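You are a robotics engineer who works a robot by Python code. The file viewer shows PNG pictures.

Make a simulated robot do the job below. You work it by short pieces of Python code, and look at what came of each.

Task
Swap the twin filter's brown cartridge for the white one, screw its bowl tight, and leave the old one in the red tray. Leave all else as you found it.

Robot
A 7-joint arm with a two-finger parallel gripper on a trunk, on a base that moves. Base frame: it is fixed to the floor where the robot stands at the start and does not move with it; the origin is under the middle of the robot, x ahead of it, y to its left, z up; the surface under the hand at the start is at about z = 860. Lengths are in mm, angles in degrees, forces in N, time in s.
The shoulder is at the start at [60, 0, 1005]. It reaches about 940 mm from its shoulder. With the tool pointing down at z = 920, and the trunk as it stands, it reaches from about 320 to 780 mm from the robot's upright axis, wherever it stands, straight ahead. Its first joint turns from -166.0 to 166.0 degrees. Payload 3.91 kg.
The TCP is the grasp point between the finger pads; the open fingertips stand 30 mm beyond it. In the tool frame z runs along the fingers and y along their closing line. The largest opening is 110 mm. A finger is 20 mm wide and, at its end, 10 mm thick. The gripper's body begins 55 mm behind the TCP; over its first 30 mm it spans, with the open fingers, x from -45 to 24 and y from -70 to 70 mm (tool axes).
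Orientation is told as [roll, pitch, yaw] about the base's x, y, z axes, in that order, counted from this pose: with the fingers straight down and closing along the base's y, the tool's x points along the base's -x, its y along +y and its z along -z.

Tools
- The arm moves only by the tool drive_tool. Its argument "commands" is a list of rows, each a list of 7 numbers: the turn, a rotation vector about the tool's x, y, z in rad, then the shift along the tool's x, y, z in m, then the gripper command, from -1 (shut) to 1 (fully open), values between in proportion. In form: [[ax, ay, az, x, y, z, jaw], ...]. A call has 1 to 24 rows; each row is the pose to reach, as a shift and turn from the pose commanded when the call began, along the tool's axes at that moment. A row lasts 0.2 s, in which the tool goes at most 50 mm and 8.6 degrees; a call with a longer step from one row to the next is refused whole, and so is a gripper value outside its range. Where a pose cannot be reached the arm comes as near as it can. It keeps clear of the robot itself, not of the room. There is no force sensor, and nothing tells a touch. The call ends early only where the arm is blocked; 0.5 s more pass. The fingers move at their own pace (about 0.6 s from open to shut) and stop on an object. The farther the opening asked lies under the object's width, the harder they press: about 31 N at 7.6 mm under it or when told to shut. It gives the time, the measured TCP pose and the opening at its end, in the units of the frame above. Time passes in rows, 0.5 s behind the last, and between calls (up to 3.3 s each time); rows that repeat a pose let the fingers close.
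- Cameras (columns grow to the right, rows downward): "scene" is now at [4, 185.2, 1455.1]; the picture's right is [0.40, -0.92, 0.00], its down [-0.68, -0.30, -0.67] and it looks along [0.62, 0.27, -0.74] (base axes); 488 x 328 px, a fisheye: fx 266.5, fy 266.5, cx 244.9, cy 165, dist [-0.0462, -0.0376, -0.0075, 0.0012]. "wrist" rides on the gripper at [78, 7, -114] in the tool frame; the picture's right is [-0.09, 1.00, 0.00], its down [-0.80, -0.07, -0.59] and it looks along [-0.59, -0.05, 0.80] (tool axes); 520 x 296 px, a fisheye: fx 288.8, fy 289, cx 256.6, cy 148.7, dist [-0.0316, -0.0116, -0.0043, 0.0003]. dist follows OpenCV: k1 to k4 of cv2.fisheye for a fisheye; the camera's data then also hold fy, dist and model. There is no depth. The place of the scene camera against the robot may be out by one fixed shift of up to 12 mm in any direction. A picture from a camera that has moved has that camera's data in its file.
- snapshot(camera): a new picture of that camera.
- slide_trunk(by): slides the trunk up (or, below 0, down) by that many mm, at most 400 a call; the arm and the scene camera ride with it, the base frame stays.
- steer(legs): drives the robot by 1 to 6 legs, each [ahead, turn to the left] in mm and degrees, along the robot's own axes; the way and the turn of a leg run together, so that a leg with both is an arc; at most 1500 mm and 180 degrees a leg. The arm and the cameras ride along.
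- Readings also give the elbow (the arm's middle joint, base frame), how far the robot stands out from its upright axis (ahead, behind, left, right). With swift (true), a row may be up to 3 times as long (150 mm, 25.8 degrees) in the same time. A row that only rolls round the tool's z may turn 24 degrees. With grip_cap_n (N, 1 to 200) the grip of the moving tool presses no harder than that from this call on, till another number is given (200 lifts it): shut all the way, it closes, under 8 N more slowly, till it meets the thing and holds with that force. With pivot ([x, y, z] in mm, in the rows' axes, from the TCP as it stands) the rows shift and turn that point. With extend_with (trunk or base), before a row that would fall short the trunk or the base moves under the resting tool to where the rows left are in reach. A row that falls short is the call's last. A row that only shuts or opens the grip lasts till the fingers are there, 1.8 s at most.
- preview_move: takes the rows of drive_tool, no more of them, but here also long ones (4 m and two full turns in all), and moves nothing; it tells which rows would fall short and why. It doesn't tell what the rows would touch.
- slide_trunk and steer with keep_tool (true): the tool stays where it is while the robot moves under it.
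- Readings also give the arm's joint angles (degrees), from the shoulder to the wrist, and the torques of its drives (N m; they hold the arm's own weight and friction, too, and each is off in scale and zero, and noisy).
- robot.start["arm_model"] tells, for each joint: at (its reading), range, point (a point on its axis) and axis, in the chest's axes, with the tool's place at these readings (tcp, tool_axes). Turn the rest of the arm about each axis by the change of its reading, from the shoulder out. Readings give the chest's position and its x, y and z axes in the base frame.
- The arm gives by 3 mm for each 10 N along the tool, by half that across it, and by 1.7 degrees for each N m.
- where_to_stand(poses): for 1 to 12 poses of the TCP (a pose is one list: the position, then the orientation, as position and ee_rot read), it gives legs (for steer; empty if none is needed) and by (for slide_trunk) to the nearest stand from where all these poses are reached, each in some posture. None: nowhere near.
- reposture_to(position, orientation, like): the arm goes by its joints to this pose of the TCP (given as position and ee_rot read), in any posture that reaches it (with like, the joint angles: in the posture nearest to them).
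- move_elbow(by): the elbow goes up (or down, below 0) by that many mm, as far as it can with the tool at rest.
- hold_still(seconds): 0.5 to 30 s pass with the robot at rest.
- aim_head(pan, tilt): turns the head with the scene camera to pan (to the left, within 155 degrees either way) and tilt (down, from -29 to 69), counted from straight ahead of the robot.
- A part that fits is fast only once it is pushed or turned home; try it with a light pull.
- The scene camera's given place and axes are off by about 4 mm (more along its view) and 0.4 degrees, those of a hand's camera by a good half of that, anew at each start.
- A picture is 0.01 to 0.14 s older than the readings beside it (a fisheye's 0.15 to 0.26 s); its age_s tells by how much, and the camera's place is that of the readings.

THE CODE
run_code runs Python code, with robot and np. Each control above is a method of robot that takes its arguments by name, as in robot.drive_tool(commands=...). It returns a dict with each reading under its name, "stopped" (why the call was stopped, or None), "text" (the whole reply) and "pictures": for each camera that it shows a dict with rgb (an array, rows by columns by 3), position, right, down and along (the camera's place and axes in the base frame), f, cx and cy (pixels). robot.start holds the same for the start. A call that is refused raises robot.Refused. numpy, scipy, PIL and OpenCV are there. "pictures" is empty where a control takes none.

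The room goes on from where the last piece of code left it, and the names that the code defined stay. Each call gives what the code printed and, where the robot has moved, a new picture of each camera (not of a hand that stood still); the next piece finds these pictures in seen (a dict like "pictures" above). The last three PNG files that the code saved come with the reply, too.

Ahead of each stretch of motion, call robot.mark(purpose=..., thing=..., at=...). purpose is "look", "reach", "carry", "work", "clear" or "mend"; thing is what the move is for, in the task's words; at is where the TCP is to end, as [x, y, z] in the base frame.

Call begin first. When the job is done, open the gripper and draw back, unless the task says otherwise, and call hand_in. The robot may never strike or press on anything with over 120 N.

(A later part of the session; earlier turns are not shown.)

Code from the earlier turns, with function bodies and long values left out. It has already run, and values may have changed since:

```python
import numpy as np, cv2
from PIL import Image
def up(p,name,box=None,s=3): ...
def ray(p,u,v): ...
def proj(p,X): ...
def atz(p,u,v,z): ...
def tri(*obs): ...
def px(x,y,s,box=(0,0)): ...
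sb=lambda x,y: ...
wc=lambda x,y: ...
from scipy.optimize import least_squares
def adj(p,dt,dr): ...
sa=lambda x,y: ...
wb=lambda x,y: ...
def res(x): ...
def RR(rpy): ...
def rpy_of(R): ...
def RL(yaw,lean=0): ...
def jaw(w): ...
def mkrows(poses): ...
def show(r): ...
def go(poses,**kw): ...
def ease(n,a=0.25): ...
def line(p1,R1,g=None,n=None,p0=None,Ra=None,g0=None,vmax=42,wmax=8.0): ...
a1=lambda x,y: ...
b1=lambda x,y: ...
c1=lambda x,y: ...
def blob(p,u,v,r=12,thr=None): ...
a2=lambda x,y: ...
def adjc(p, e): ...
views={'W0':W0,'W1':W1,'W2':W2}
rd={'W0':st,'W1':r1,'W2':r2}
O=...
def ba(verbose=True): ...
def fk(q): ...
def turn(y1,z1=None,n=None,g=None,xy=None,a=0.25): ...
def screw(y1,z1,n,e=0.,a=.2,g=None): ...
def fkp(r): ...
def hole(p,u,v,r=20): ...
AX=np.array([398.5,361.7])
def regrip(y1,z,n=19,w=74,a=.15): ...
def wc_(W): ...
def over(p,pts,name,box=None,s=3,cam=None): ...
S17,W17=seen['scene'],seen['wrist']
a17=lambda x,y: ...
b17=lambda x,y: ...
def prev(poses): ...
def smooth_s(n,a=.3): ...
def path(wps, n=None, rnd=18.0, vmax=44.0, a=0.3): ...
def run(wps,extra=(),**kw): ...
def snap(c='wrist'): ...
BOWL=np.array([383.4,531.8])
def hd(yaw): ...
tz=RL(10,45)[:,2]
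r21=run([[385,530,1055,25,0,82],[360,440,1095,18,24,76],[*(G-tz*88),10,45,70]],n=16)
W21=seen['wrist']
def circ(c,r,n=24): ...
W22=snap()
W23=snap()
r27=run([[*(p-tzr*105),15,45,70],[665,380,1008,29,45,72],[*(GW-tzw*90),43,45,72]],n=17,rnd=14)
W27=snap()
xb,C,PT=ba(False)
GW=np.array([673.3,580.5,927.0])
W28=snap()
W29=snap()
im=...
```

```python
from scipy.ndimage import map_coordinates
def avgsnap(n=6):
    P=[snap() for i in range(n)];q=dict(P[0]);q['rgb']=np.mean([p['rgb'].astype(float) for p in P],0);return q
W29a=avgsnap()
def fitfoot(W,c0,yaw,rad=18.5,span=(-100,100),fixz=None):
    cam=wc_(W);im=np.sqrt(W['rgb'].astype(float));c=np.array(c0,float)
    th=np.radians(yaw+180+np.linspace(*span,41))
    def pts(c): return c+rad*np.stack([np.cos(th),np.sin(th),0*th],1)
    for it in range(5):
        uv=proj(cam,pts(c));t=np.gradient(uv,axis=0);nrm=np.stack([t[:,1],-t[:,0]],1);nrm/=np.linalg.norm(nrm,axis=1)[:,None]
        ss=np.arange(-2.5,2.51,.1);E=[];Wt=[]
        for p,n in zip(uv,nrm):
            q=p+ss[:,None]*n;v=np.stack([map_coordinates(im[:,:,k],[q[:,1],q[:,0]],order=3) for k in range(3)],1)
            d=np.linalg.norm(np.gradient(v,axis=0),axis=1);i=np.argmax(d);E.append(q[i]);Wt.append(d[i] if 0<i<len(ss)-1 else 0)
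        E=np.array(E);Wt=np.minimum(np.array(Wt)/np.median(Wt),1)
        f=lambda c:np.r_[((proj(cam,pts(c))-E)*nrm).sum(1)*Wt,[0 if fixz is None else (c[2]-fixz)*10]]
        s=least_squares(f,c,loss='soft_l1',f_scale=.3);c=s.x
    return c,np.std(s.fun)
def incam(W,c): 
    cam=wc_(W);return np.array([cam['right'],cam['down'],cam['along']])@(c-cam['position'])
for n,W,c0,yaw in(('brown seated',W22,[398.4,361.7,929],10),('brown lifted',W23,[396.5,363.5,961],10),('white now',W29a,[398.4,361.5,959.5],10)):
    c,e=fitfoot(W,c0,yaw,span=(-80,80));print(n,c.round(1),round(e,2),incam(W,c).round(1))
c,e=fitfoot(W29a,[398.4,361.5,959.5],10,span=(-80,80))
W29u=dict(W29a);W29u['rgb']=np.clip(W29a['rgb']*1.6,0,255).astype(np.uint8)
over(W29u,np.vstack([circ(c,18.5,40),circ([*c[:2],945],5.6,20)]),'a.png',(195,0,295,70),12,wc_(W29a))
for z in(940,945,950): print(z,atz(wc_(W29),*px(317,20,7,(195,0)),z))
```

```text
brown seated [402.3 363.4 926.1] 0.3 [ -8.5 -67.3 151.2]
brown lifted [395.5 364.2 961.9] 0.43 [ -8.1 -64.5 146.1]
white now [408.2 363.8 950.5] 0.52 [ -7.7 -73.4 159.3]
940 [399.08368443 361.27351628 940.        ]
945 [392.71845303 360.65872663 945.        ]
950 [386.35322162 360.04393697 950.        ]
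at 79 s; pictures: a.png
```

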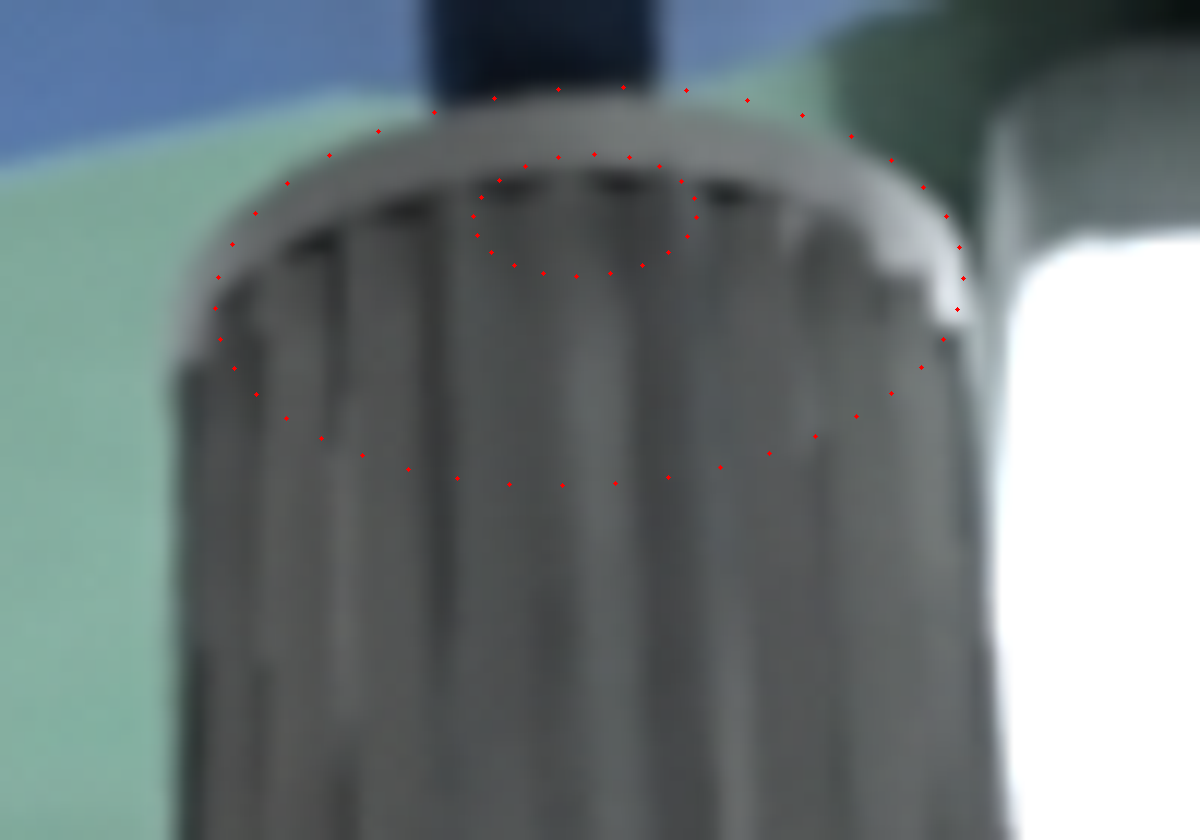

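```python
def az(W,uv): o,d=ray(wc_(W),*uv);return np.degrees(np.arctan2(d[1],d[0]))
q=lambda x,y:px(x,y,12,(195,0))
cl,cr=az(W29,q(165,330)),az(W29,q(972,305));sl,sr=az(W29,q(424,30)),az(W29,q(660,30))
print('white',cl,cr,(cl+cr)/2,cr-cl,'spigot',(sl+sr)/2,sr-sl,'lateral mm',np.radians((sl+sr-cl-cr)/2)*137)
q=lambda x,y:px(x,y,8,(160,0))
cl,cr=az(W23,q(381,250)),az(W23,q(926,225));sl,sr=az(W23,q(533,30)),az(W23,q(688,30))
print('brown',(cl+cr)/2,cr-cl,'spigot',(sl+sr)/2,sr-sl,'lateral mm',np.radians((sl+sr-cl-cr)/2)*137)
q=lambda x,y:px(x,y,5,(140,0))
cl,cr=az(W22,q(337,150)),az(W22,q(678,135));sl,sr=az(W22,q(284,125)),az(W22,q(714,100))
print('brown seated',(cl+cr)/2,cr-cl,'boss',(sl+sr)/2,sr-sl)
for W in(W22,W23,W29): o=wc_(W)['position'];print(o.round(1),np.linalg.norm(o[:2]-AX).round(1),np.degrees(np.arctan2(*(AX-o[:2])[::-1])).round(2))
```

```text
white -2.0444985750326863 13.51982132286883 5.737661373918073 15.564319897901516 spigot 5.481530038042262 4.782984777684886 lateral mm -0.6124359126133164
brown 5.188242509028602 15.705659146550845 spigot 4.165866693665862 4.711309124467029 lateral mm -2.4446039114052778
brown seated 5.063505403694416 15.740846337252773 boss 4.732767737459146 20.092142300165577
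[ 263.5  350.9 1015.8] 135.4 4.57
[ 261.5  351.8 1048.1] 137.4 4.14
[ 262.6  348.1 1047.2] 136.6 5.72
at 79 s; pictures: none, as the robot has not moved
```

```python
robot.mark(purpose='work',thing='white cartridge: press onto the spigot',at=[398.4,361.7,988])
r30=run([[399.7,360.0,1014,10,45],[399.7,360.0,996,10,45]],n=7,rnd=2);W30=snap()
im=np.hstack([np.array(Image.fromarray(np.clip(W['rgb']*1.5,0,255).astype(np.uint8)).crop((185,0,305,70)).resize((720,420),Image.BICUBIC)) for W in (W22,W30)]);Image.fromarray(im).save('a.png')
print(W22['position'],W30['position'])
```

```text
t 80.5 pos [398.6, 360.2, 1009.7] rot [0.7, -46.0, 9.6] w 35.9 stopped None
  err [-1.1  0.2 13.7] rerr [ 0.7 -0.9  0.1] q [-68.7, 25.0, -10.3, 127.8, -99.2, 29.5, 142.5] tau [-0.53, 1.31, 3.06, 6.56, 1.45, -3.66, 0.11] elbow [139.0, 178.5, 1445.0]
  fk [ 398.6  360.6 1010.1] rows 7
[ 263.7  347.4 1013. ] [ 263.5  345.2 1033.1]
at 80 s; pictures: scene, wrist, a.png
```

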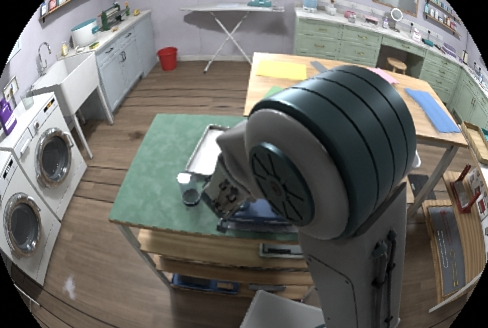

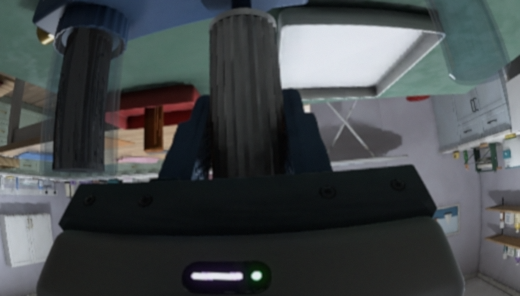

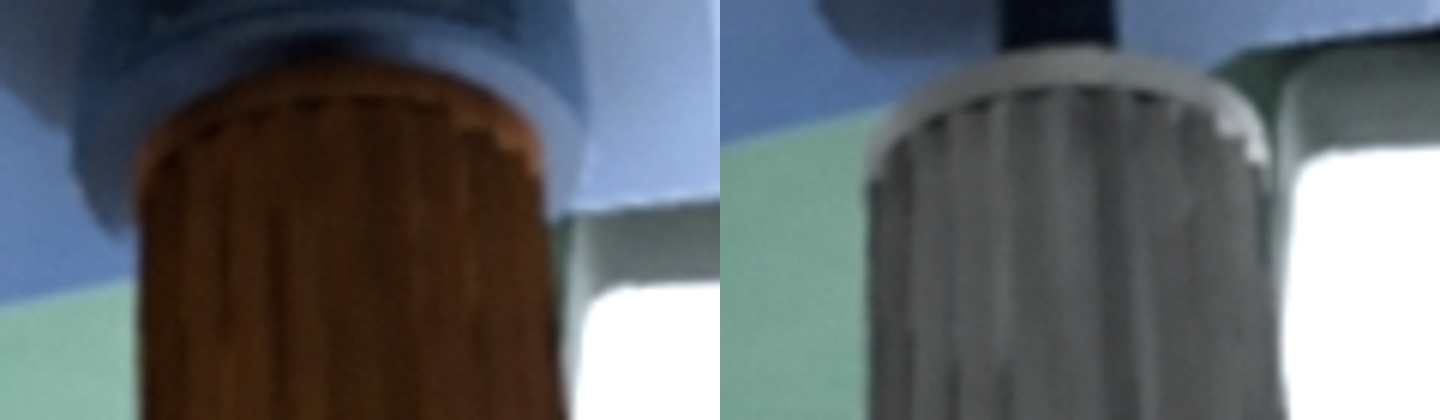

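```python
W30a=avgsnap(10)
W30u=dict(W30a);W30u['rgb']=np.clip(W30a['rgb']*1.6,0,255).astype(np.uint8)
over(W30u,np.vstack([circ([*AX,929],24,40),circ([*AX,951],5.7,20),circ([*AX,951],18.6,40)]),'a.png',(190,0,295,60),13,wc_(W30a))
def edges(W,row,lo,hi):
    im=np.sqrt(W['rgb'].astype(float));xs=np.arange(lo,hi,.05)
    v=np.stack([map_coordinates(im[:,:,k],[np.full_like(xs,row),xs],order=3) for k in range(3)],1)
    d=np.linalg.norm(np.gradient(v,axis=0),axis=1);return xs[np.argmax(d)]
for n,W,rg in(('W23',W23,(223,230,243,250)),('W29',W29a,(227,234,246,253)),('W30',W30a,(228,235,247,254))):
    for row in(1,2,3,4):
        a,b=edges(W,row,*rg[:2]),edges(W,row,*rg[2:]);print(n,row,round(a,2),round(b,2),round((az(W,(a,row))+az(W,(b,row)))/2,2),round(az(W,(b,row))-az(W,(a,row)),3))
for n,W in(('W22',W22),('W23',W23),('W29',W29a),('W30',W30a)):
    for row in(30,45,60,75,85):
        a,b=edges(W,row,204,213),edges(W,row,274+ (row-30)*.08,281+(row-30)*.1);print(n,row,round(a,2),round(b,2),round((az(W,(a,row))+az(W,(b,row)))/2,2),round(az(W,(b,row))-az(W,(a,row)),3))
```

```text
W23 1 225.9 244.7 4.04 4.597
W23 2 226.1 244.7 4.06 4.537
W23 3 226.5 245.0 4.14 4.502
W23 4 226.3 244.75 4.08 4.48
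W29 1 230.15 248.8 5.44 4.547
W29 2 230.2 248.85 5.44 4.536
W29 3 230.4 249.05 5.48 4.526
W29 4 230.4 249.2 5.48 4.552
W30 1 231.4 249.85 6.05 4.437
W30 2 231.65 249.95 6.08 4.391
W30 3 231.6 250.2 6.09 4.453
W30 4 231.75 250.4 6.12 4.455
W22 30 208.55 274.7 5.15 15.185
W22 45 208.1 279.1 5.44 15.873
W22 60 208.05 277.75 5.14 15.23
W22 75 208.2 278.95 5.14 15.148
W22 85 208.15 280.6 5.21 15.324
W23 30 207.7 274.7 5.15 15.393
W23 45 208.25 275.8 5.18 15.116
W23 60 208.05 277.6 5.2 15.206
W23 75 208.15 278.8 5.18 15.134
W23 85 208.15 280.6 5.27 15.331
W29 30 209.45 278.65 6.17 15.866
W29 45 208.95 276.9 5.75 15.184
W29 60 209.55 277.8 5.75 14.903
W29 75 209.15 279.4 5.72 15.032
W29 85 209.3 280.55 5.75 15.062
W30 30 209.3 280.65 6.65 16.18
W30 45 208.95 279.15 6.25 15.534
W30 60 209.45 277.85 5.98 14.81
W30 75 208.95 279.45 5.91 14.974
W30 85 209.4 280.5 5.95 14.93
at 80 s; pictures: a.png
```

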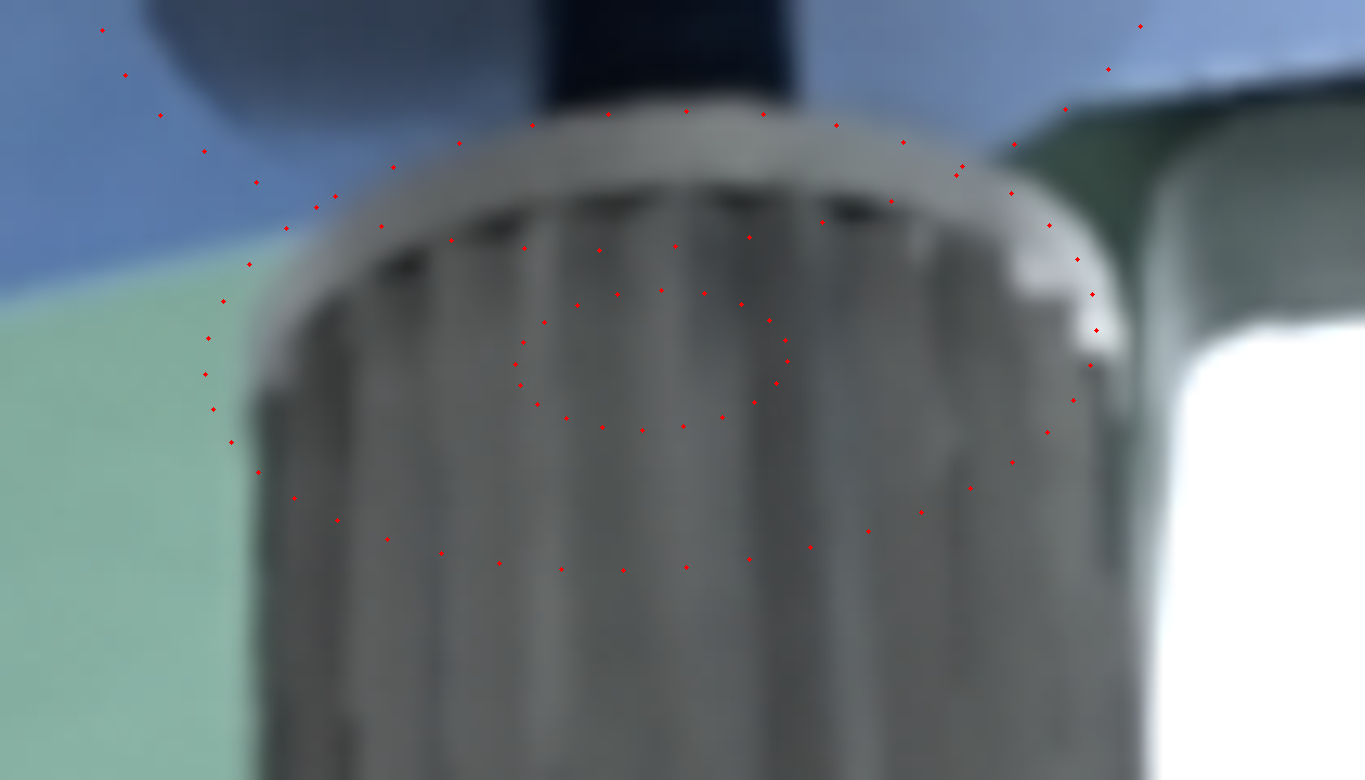

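```python
ims=[np.array(Image.fromarray(np.clip(W['rgb']*1.7,0,255).astype(np.uint8)).crop((30,0,190,180)).resize((480,540),Image.BICUBIC)) for W in (W22,W23,W29a,W30a)]
Image.fromarray(np.vstack([np.hstack(ims[:2]),np.hstack(ims[2:])])).save('a.png')
def azprof(W,a0,a1,els):
    cam=wc_(W);A=np.arange(a0,a1,.01);out=[]
    for el in els:
        d=np.stack([np.cos(np.radians(A))*np.cos(np.radians(el)),np.sin(np.radians(A))*np.cos(np.radians(el)),np.full_like(A,np.sin(np.radians(el)))],1)
        uv=proj(cam,cam['position']+d*200);out.append(np.stack([map_coordinates(W['rgb'][:,:,k].astype(float),[uv[:,1],uv[:,0]],order=3,mode='nearest') for k in range(3)],1))
    return A,np.array(out)
rows=[]
for W in (W22,W23,W29a,W30a):
    A,P=azprof(W,-45,50,np.arange(8,-42,-.2));rows.append(np.clip(P[:,::7]*1.7,0,255).astype(np.uint8))
Image.fromarray(np.vstack(rows)).save('b.png')
```

```text
at 80 s; pictures: a.png, b.png
```

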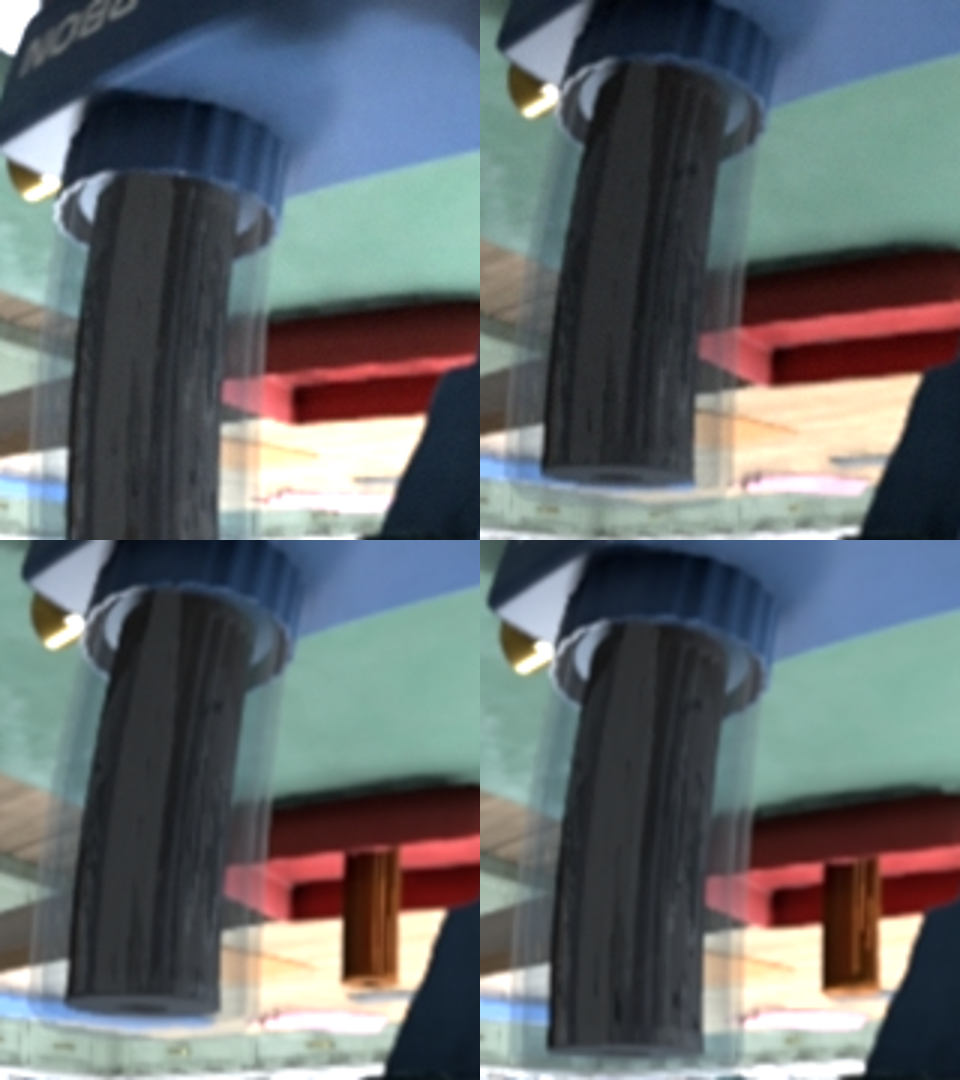

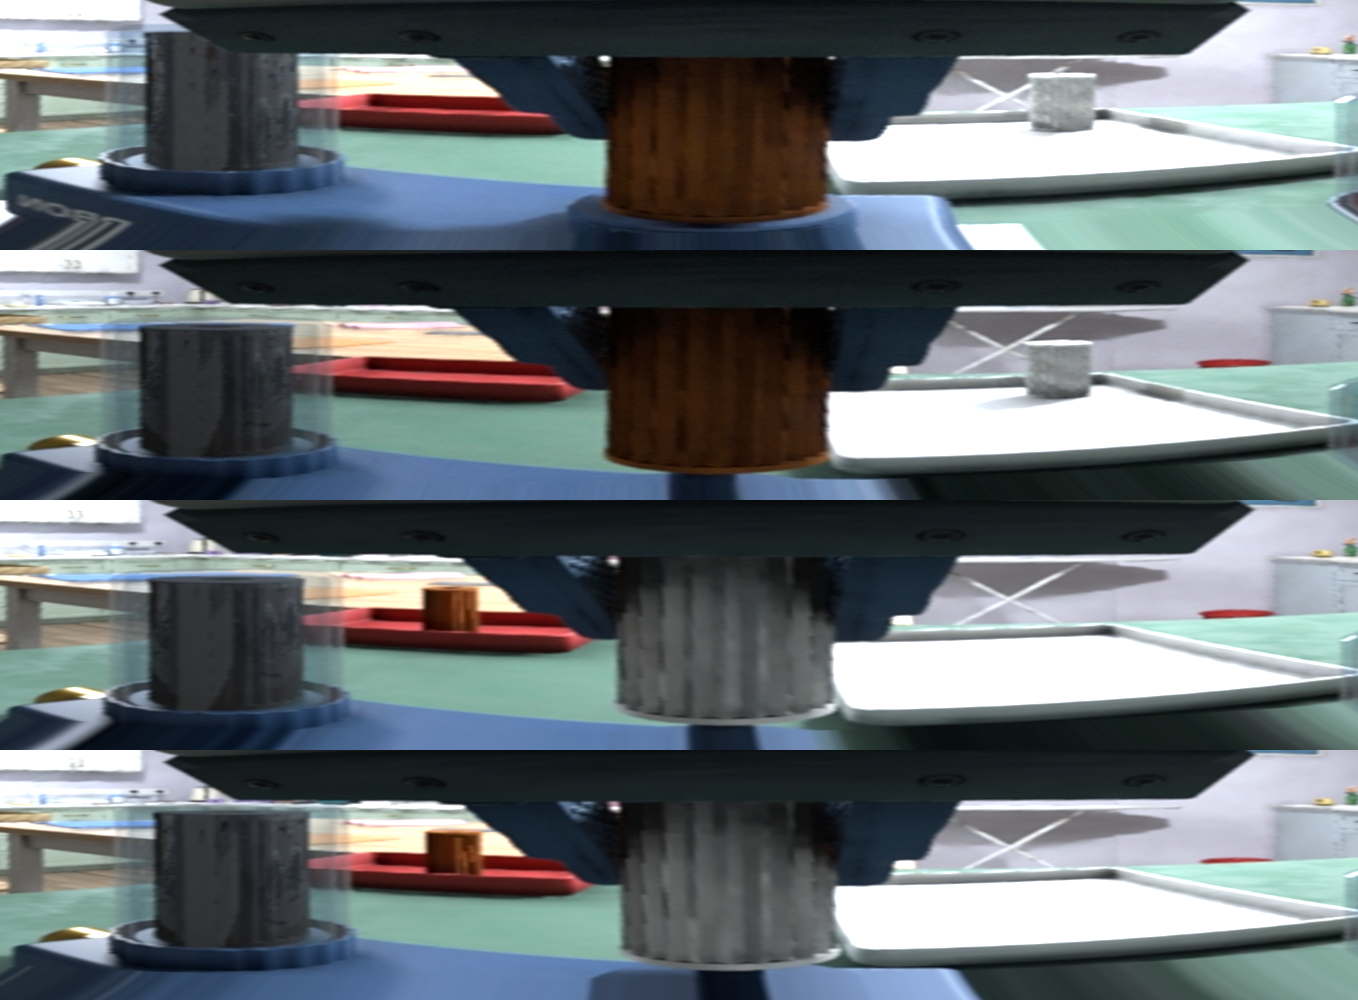

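```python
robot.mark(purpose='mend',thing='white cartridge: realign on the spigot',at=[396.5,360.5,1003])
XY=np.array([399.7,360.0])-2.2*hd(8)[:2]
R=RL(10,45)
ps=[(np.array([399.7,360.0,1005]),R,-1),(np.array([399.0,359.9,1013.5]),R,-1),(np.array([*XY,1014]),R,-1),(np.array([*XY,1012]),R,-1),(np.array([*XY,1009]),R,-1),(np.array([*XY,1006]),R,-1),(np.array([*XY,1004.5]),R,-1)]
r31=go(ps);print(fkp(r31));W31=avgsnap(4);print(W31['position'])
def pano(Ws,name='b.png'):
    rows=[]
    for W in Ws:
        A,P=azprof(W,-45,50,np.arange(4,-42,-.15));rows.append(np.clip(P[:,::7]*1.6,0,255).astype(np.uint8))
    Image.fromarray(np.vstack(rows)).save(name)
pano([W22,W30a,W31])
```

```text
t 82.2 pos [397.2, 360.6, 1005.9] rot [0.1, -45.0, 10.1] w 35.5 stopped None
  err [-0.3  0.9  1.4] rerr [0.1 0.  0.2] q [-68.5, 25.0, -9.9, 127.9, -97.8, 29.3, 141.2] tau [0.04, -15.35, -0.79, -5.3, -0.32, 0.58, 0.08] elbow [137.1, 181.8, 1442.7]
[ 397.5  361.  1007.1]
[ 262.1  346.4 1030.2]
at 82 s; pictures: scene, wrist, b.png
```

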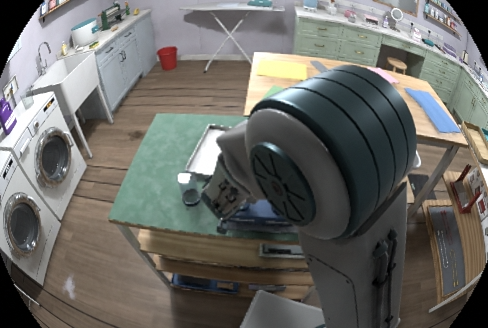

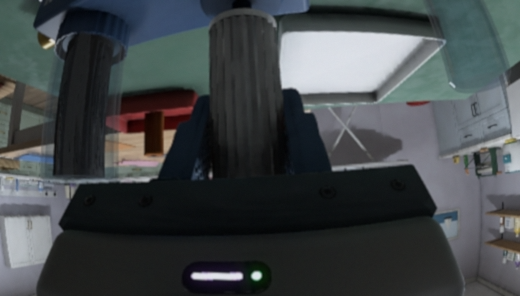

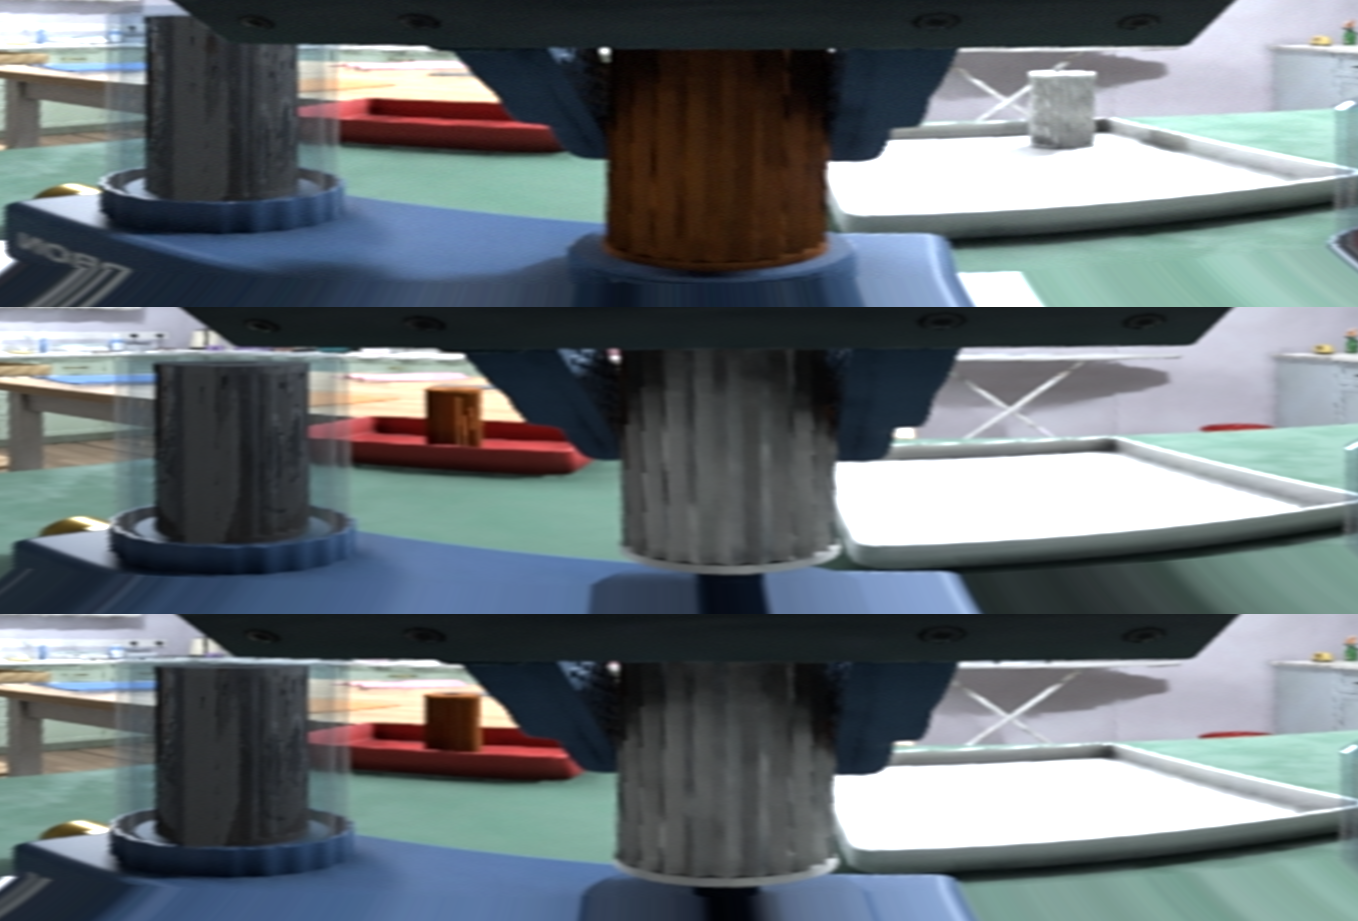

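```python
robot.mark(purpose='work',thing='white cartridge: press home on the spigot',at=[397.3,360.8,988])
XY=XY+[0.2,0.4]
r32=run([[*XY,983,10,45]],n=8);W32=avgsnap(4);print(W32['position'])
pano([W22,W32])
im=np.hstack([np.array(Image.fromarray(np.clip(W['rgb']*1.5,0,255).astype(np.uint8)).crop((185,0,305,70)).resize((720,420),Image.BICUBIC)) for W in (W22,W32)]);Image.fromarray(im).save('a.png')
```

```text
t 84.1 pos [395.5, 361.3, 989.1] rot [0.2, -45.7, 9.8] w 35.5 stopped None
  err [-2.2  1.2  6.1] rerr [ 0.3 -0.7 -0.1] q [-68.2, 27.5, -9.2, 128.3, -103.1, 30.5, 147.6] tau [-0.51, -8.14, 0.96, -0.75, 0.36, -1.25, 0.17] elbow [144.6, 191.9, 1435.8]
  fk [395.7 361.9 990.3] rows 8
[ 259.1  345.1 1014. ]
at 84 s; pictures: scene, wrist, b.png, a.png
```

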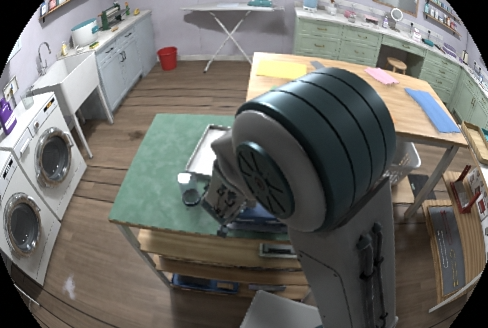

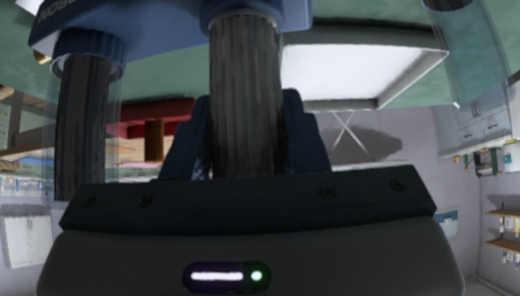

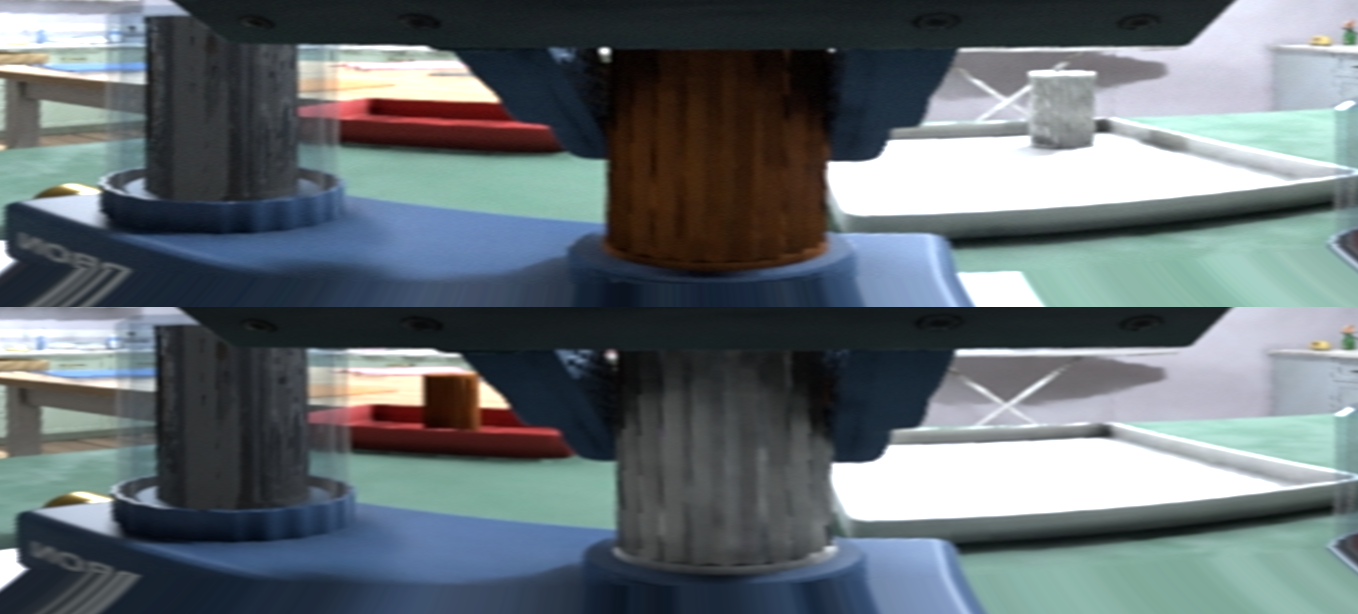

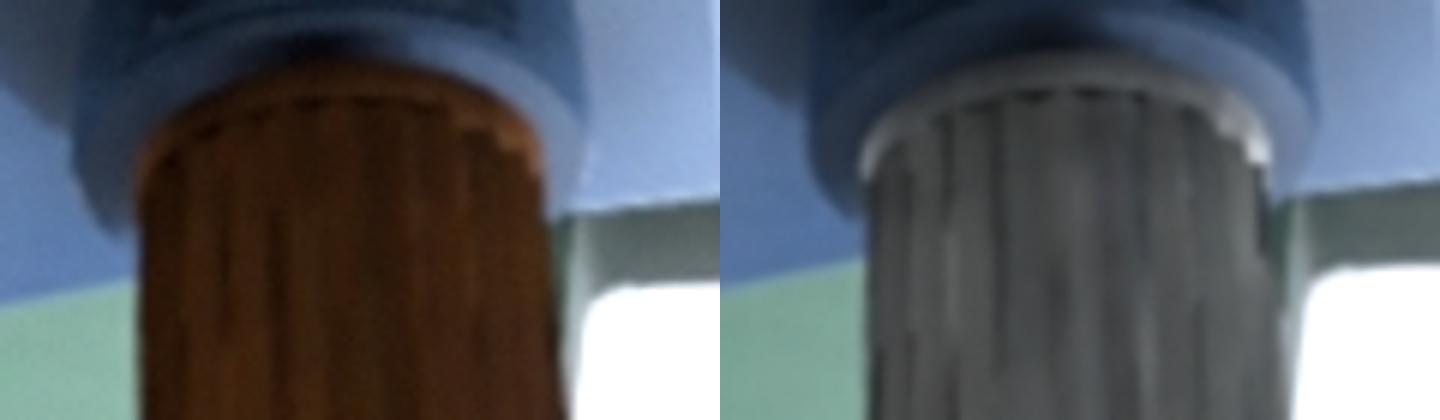

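```python
r33=run([[*XY,979,10,45]],n=3);W33=avgsnap(3)
r34=run([[*XY,992.5,10,45]],n=5);W34=avgsnap(3)
print(W32['position'],W33['position'],W34['position'])
im=np.vstack([np.array(Image.fromarray(np.clip(W['rgb']*1.5,0,255).astype(np.uint8)).crop((165,0,325,45)).resize((1120,315),Image.BICUBIC)) for W in (W22,W32,W33,W34)]);Image.fromarray(im).save('a.png')
```

```text
t 85.0 pos [395.0, 361.3, 989.0] rot [0.2, -46.2, 9.9] w 35.5 stopped None
  err [-2.7  1.2 10. ] rerr [ 0.3 -1.2  0. ] q [-68.2, 27.7, -9.1, 128.4, -103.6, 31.1, 148.3] tau [-0.01, -3.86, 1.63, 2.32, 0.88, -2.65, 0.2] elbow [145.7, 192.8, 1435.5]
  fk [395.9 360.9 989.6] rows 3
t 86.3 pos [395.5, 361.2, 992.6] rot [0.1, -44.9, 10.0] w 35.5 stopped None
  err [-2.2  1.1  0.1] rerr [0.1 0.1 0.1] q [-67.9, 26.7, -9.1, 128.1, -101.0, 29.7, 145.0] tau [-0.02, -15.36, -0.83, -5.21, -0.3, 0.63, 0.1] elbow [140.9, 185.7, 1435.1]
  fk [396.  360.5 993.6] rows 5
[ 259.1  345.1 1014. ] [ 260.3  344.7 1012.3] [ 261.4  345.3 1019. ]
at 86 s; pictures: scene, wrist, a.png
```

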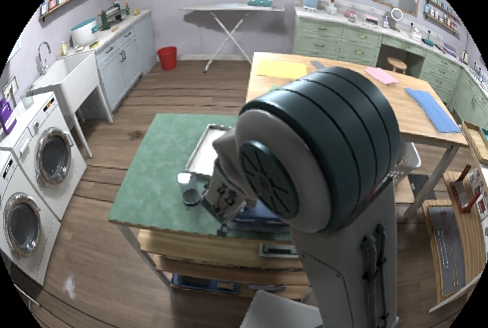

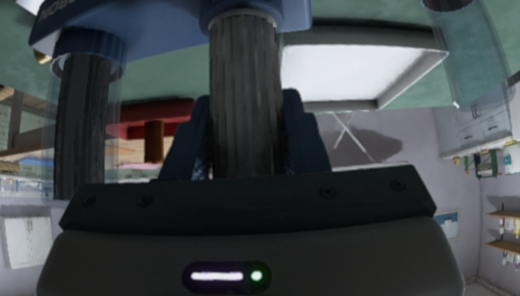

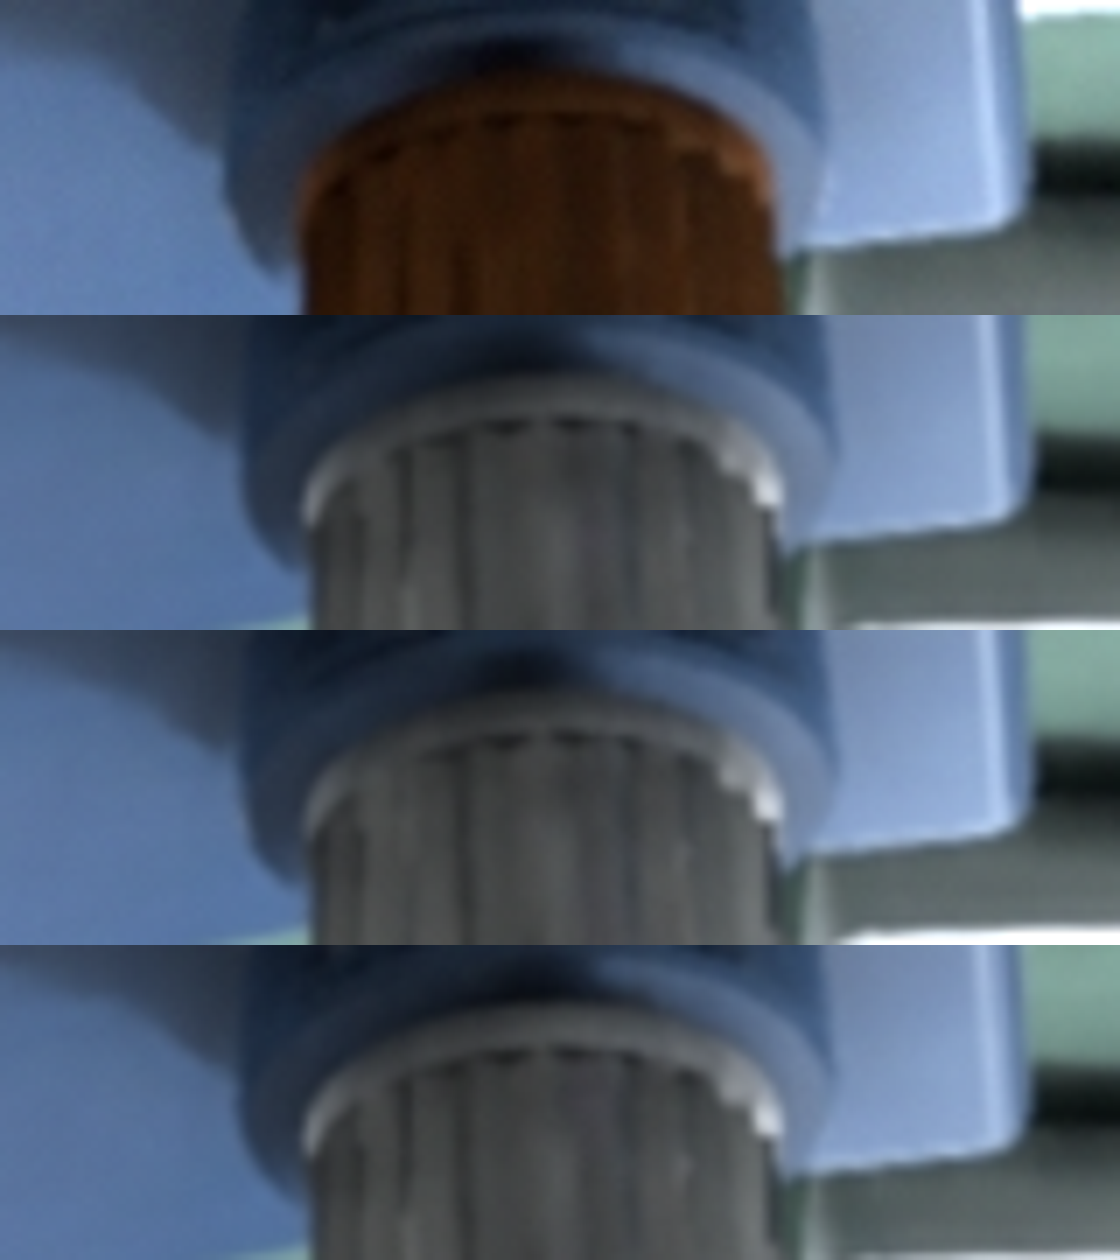

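```python
R=RL(10,45)
r35=go([(np.array([*XY,995.]),R,-1),(np.array([*XY,995.5]),R,-1),(np.array([*XY,995.5]),R,-1)]);print(fkp(r35));W35=avgsnap(3);print(W35['position'])
im=np.vstack([np.array(Image.fromarray(np.clip(W['rgb']*1.5,0,255).astype(np.uint8)).crop((165,0,325,45)).resize((1120,315),Image.BICUBIC)) for W in (W34,W35)]);Image.fromarray(im).save('a.png')
```

```text
t 87.1 pos [396.8, 360.7, 996.5] rot [0.1, -44.9, 10.0] w 35.5 stopped None
  err [-0.9  0.6  1. ] rerr [0.1 0.1 0.1] q [-67.9, 26.3, -9.1, 128.1, -100.4, 29.6, 144.2] tau [0.65, -15.83, -0.93, -4.69, -0.26, 0.71, 0.12] elbow [142.8, 183.6, 1439.7]
[395.9 360.7 996.4]
[ 261.4  344.6 1023. ]
at 87 s; pictures: scene, wrist, a.png
```

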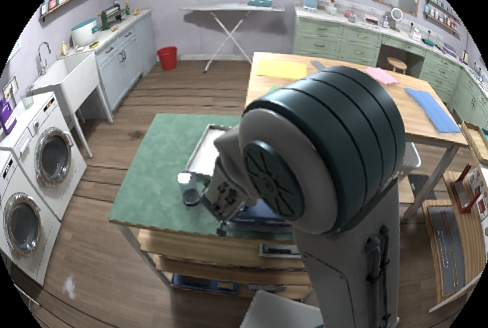

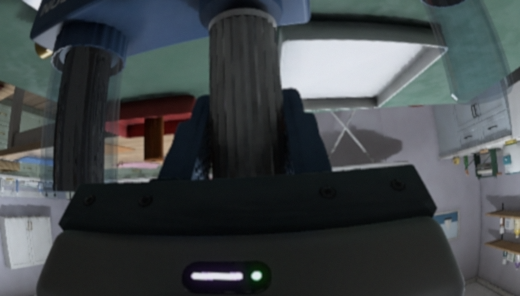

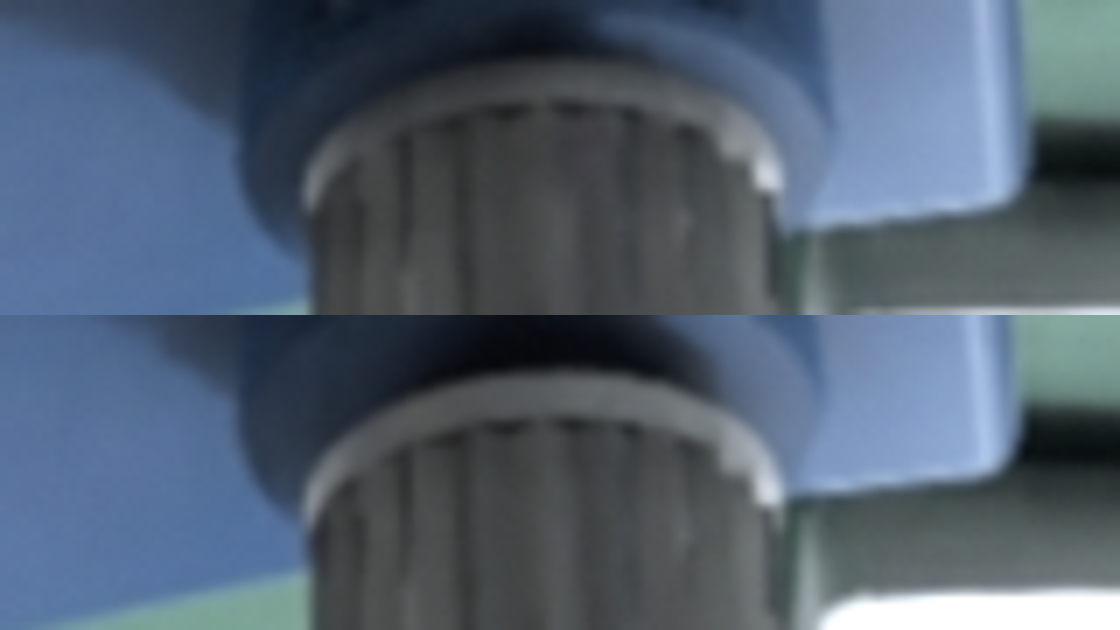

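```python
R=RL(10,45)
r36=go([(np.array([*XY,992.]),R,-1),(np.array([*XY,988.]),R,-1),(np.array([*XY,986.5]),R,-1),(np.array([*XY,989.5]),R,-1),(np.array([*XY,989.5]),R,jaw(64))]);W36=avgsnap(2)
robot.mark(purpose='clear',thing='white cartridge',at=[335,350,1053])
p=np.array([*XY,989.5])
r37=run([[*(p-tz*90),10,45,70]],n=5);W37=avgsnap(2)
over(W37|{'rgb':W37['rgb'].astype(np.uint8)},np.vstack([circ([*AX,1021],18.5),[[*AX,1021]],circ([434.4,252,1021],18.5)]),'a.png',(80,0,340,150),5,wc_(W37))
im=np.vstack([np.array(Image.fromarray(np.clip(W['rgb']*1.5,0,255).astype(np.uint8)).crop((165,0,325,45)).resize((1120,315),Image.BICUBIC)) for W in (W22,W36)]);Image.fromarray(im).save('b.png')
```

```text
t 88.4 pos [397.9, 361.9, 989.7] rot [-0.1, -44.9, 10.1] w 63.5 stopped None
  err [0.2 1.8 0.2] rerr [-0.1  0.1  0. ] q [-67.6, 27.2, -8.9, 127.9, -101.2, 29.7, 145.2] tau [0.05, -15.36, -0.73, -4.83, -0.17, 0.52, 0.08] elbow [143.5, 187.4, 1432.8]
t 90.0 pos [335.2, 349.7, 1052.3] rot [0.2, -45.0, 10.0] w 69.6 stopped None
  err [ 0.2  0.7 -0.8] rerr [0.1 0.  0.1] q [-72.5, 14.4, -5.0, 133.3, -83.7, 35.6, 131.0] tau [0.05, -11.79, -0.21, -5.81, -0.33, 0.48, 0.1] elbow [103.1, 119.0, 1472.2]
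  fk [ 333.4  349.6 1053. ] rows 5
at 90 s; pictures: scene, wrist, a.png, b.png
```

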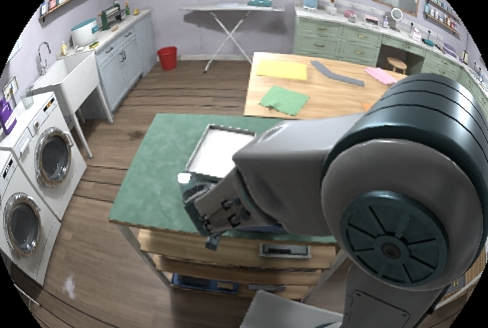

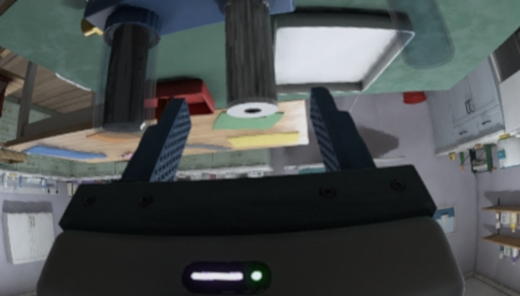

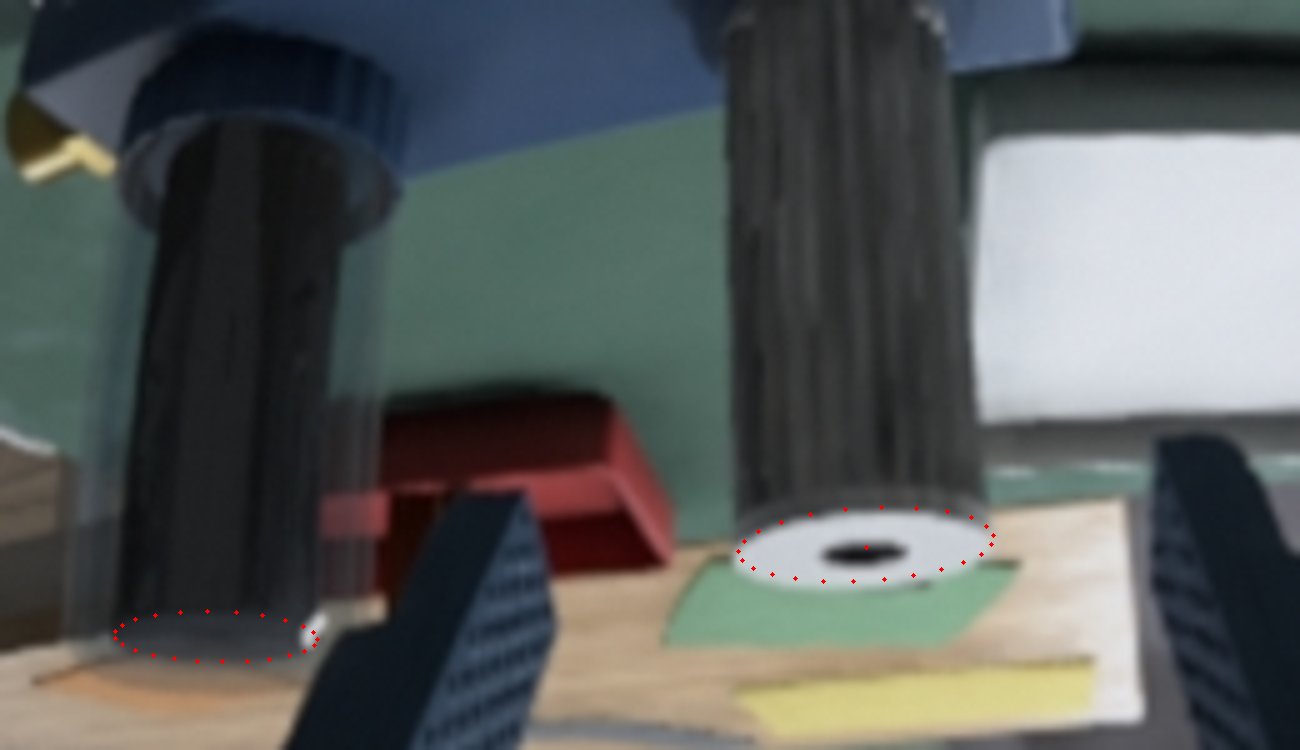

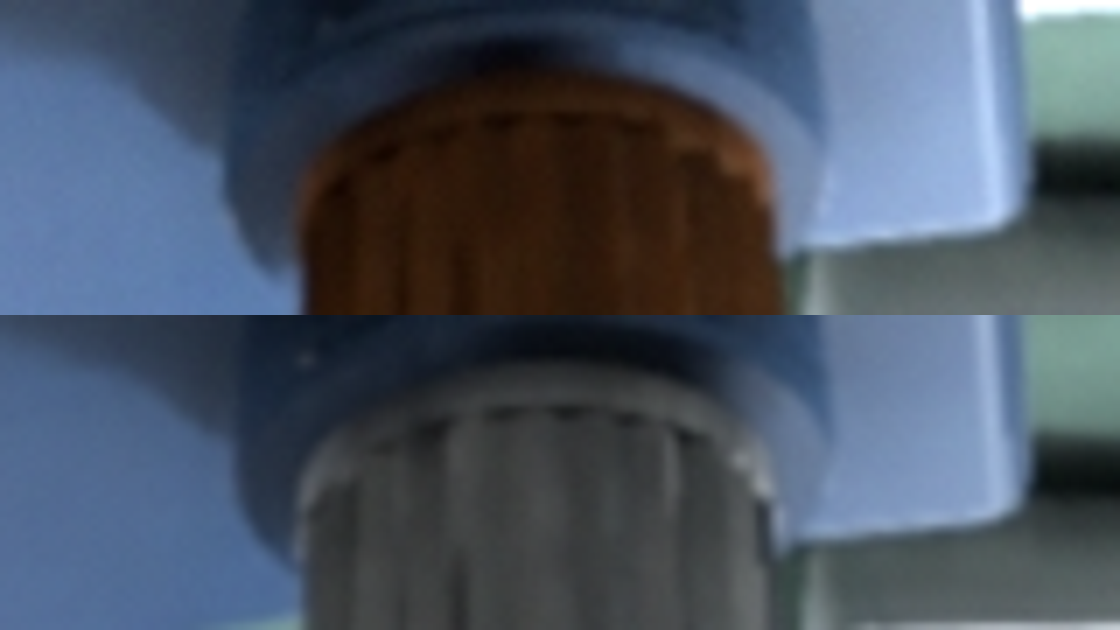

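```python
robot.mark(purpose='reach',thing='bowl',at=[383.4,531.8,950.5])
r38=run([[342,400,1085,35,32,78],[380,515,1075,92,5,84],[384.2,531,1020,112,0,84]],n=20,rnd=25);W38=avgsnap(3)
over(W38|{'rgb':np.clip(W38['rgb']*1.3,0,255).astype(np.uint8)},np.vstack([circ([*BOWL,973],28),circ([*BOWL,861],30.3)]),'a.png',(170,0,340,140),8,wc_(W38))
```

```text
t 94.2 pos [383.2, 531.5, 1020.2] rot [0.1, -0.1, 112.1] w 84.1 stopped None
  err [-1.   0.5  0.2] rerr [0.1 0.1 0.1] q [-38.9, 49.8, 35.7, 72.9, -29.0, 66.3, -35.8] tau [-0.04, -22.63, 4.43, -6.55, -0.01, -0.13, 0.04] elbow [290.5, 210.4, 1337.0]
  fk [ 382.8  531.1 1021. ] rows 20
at 94 s; pictures: scene, wrist, a.png
```

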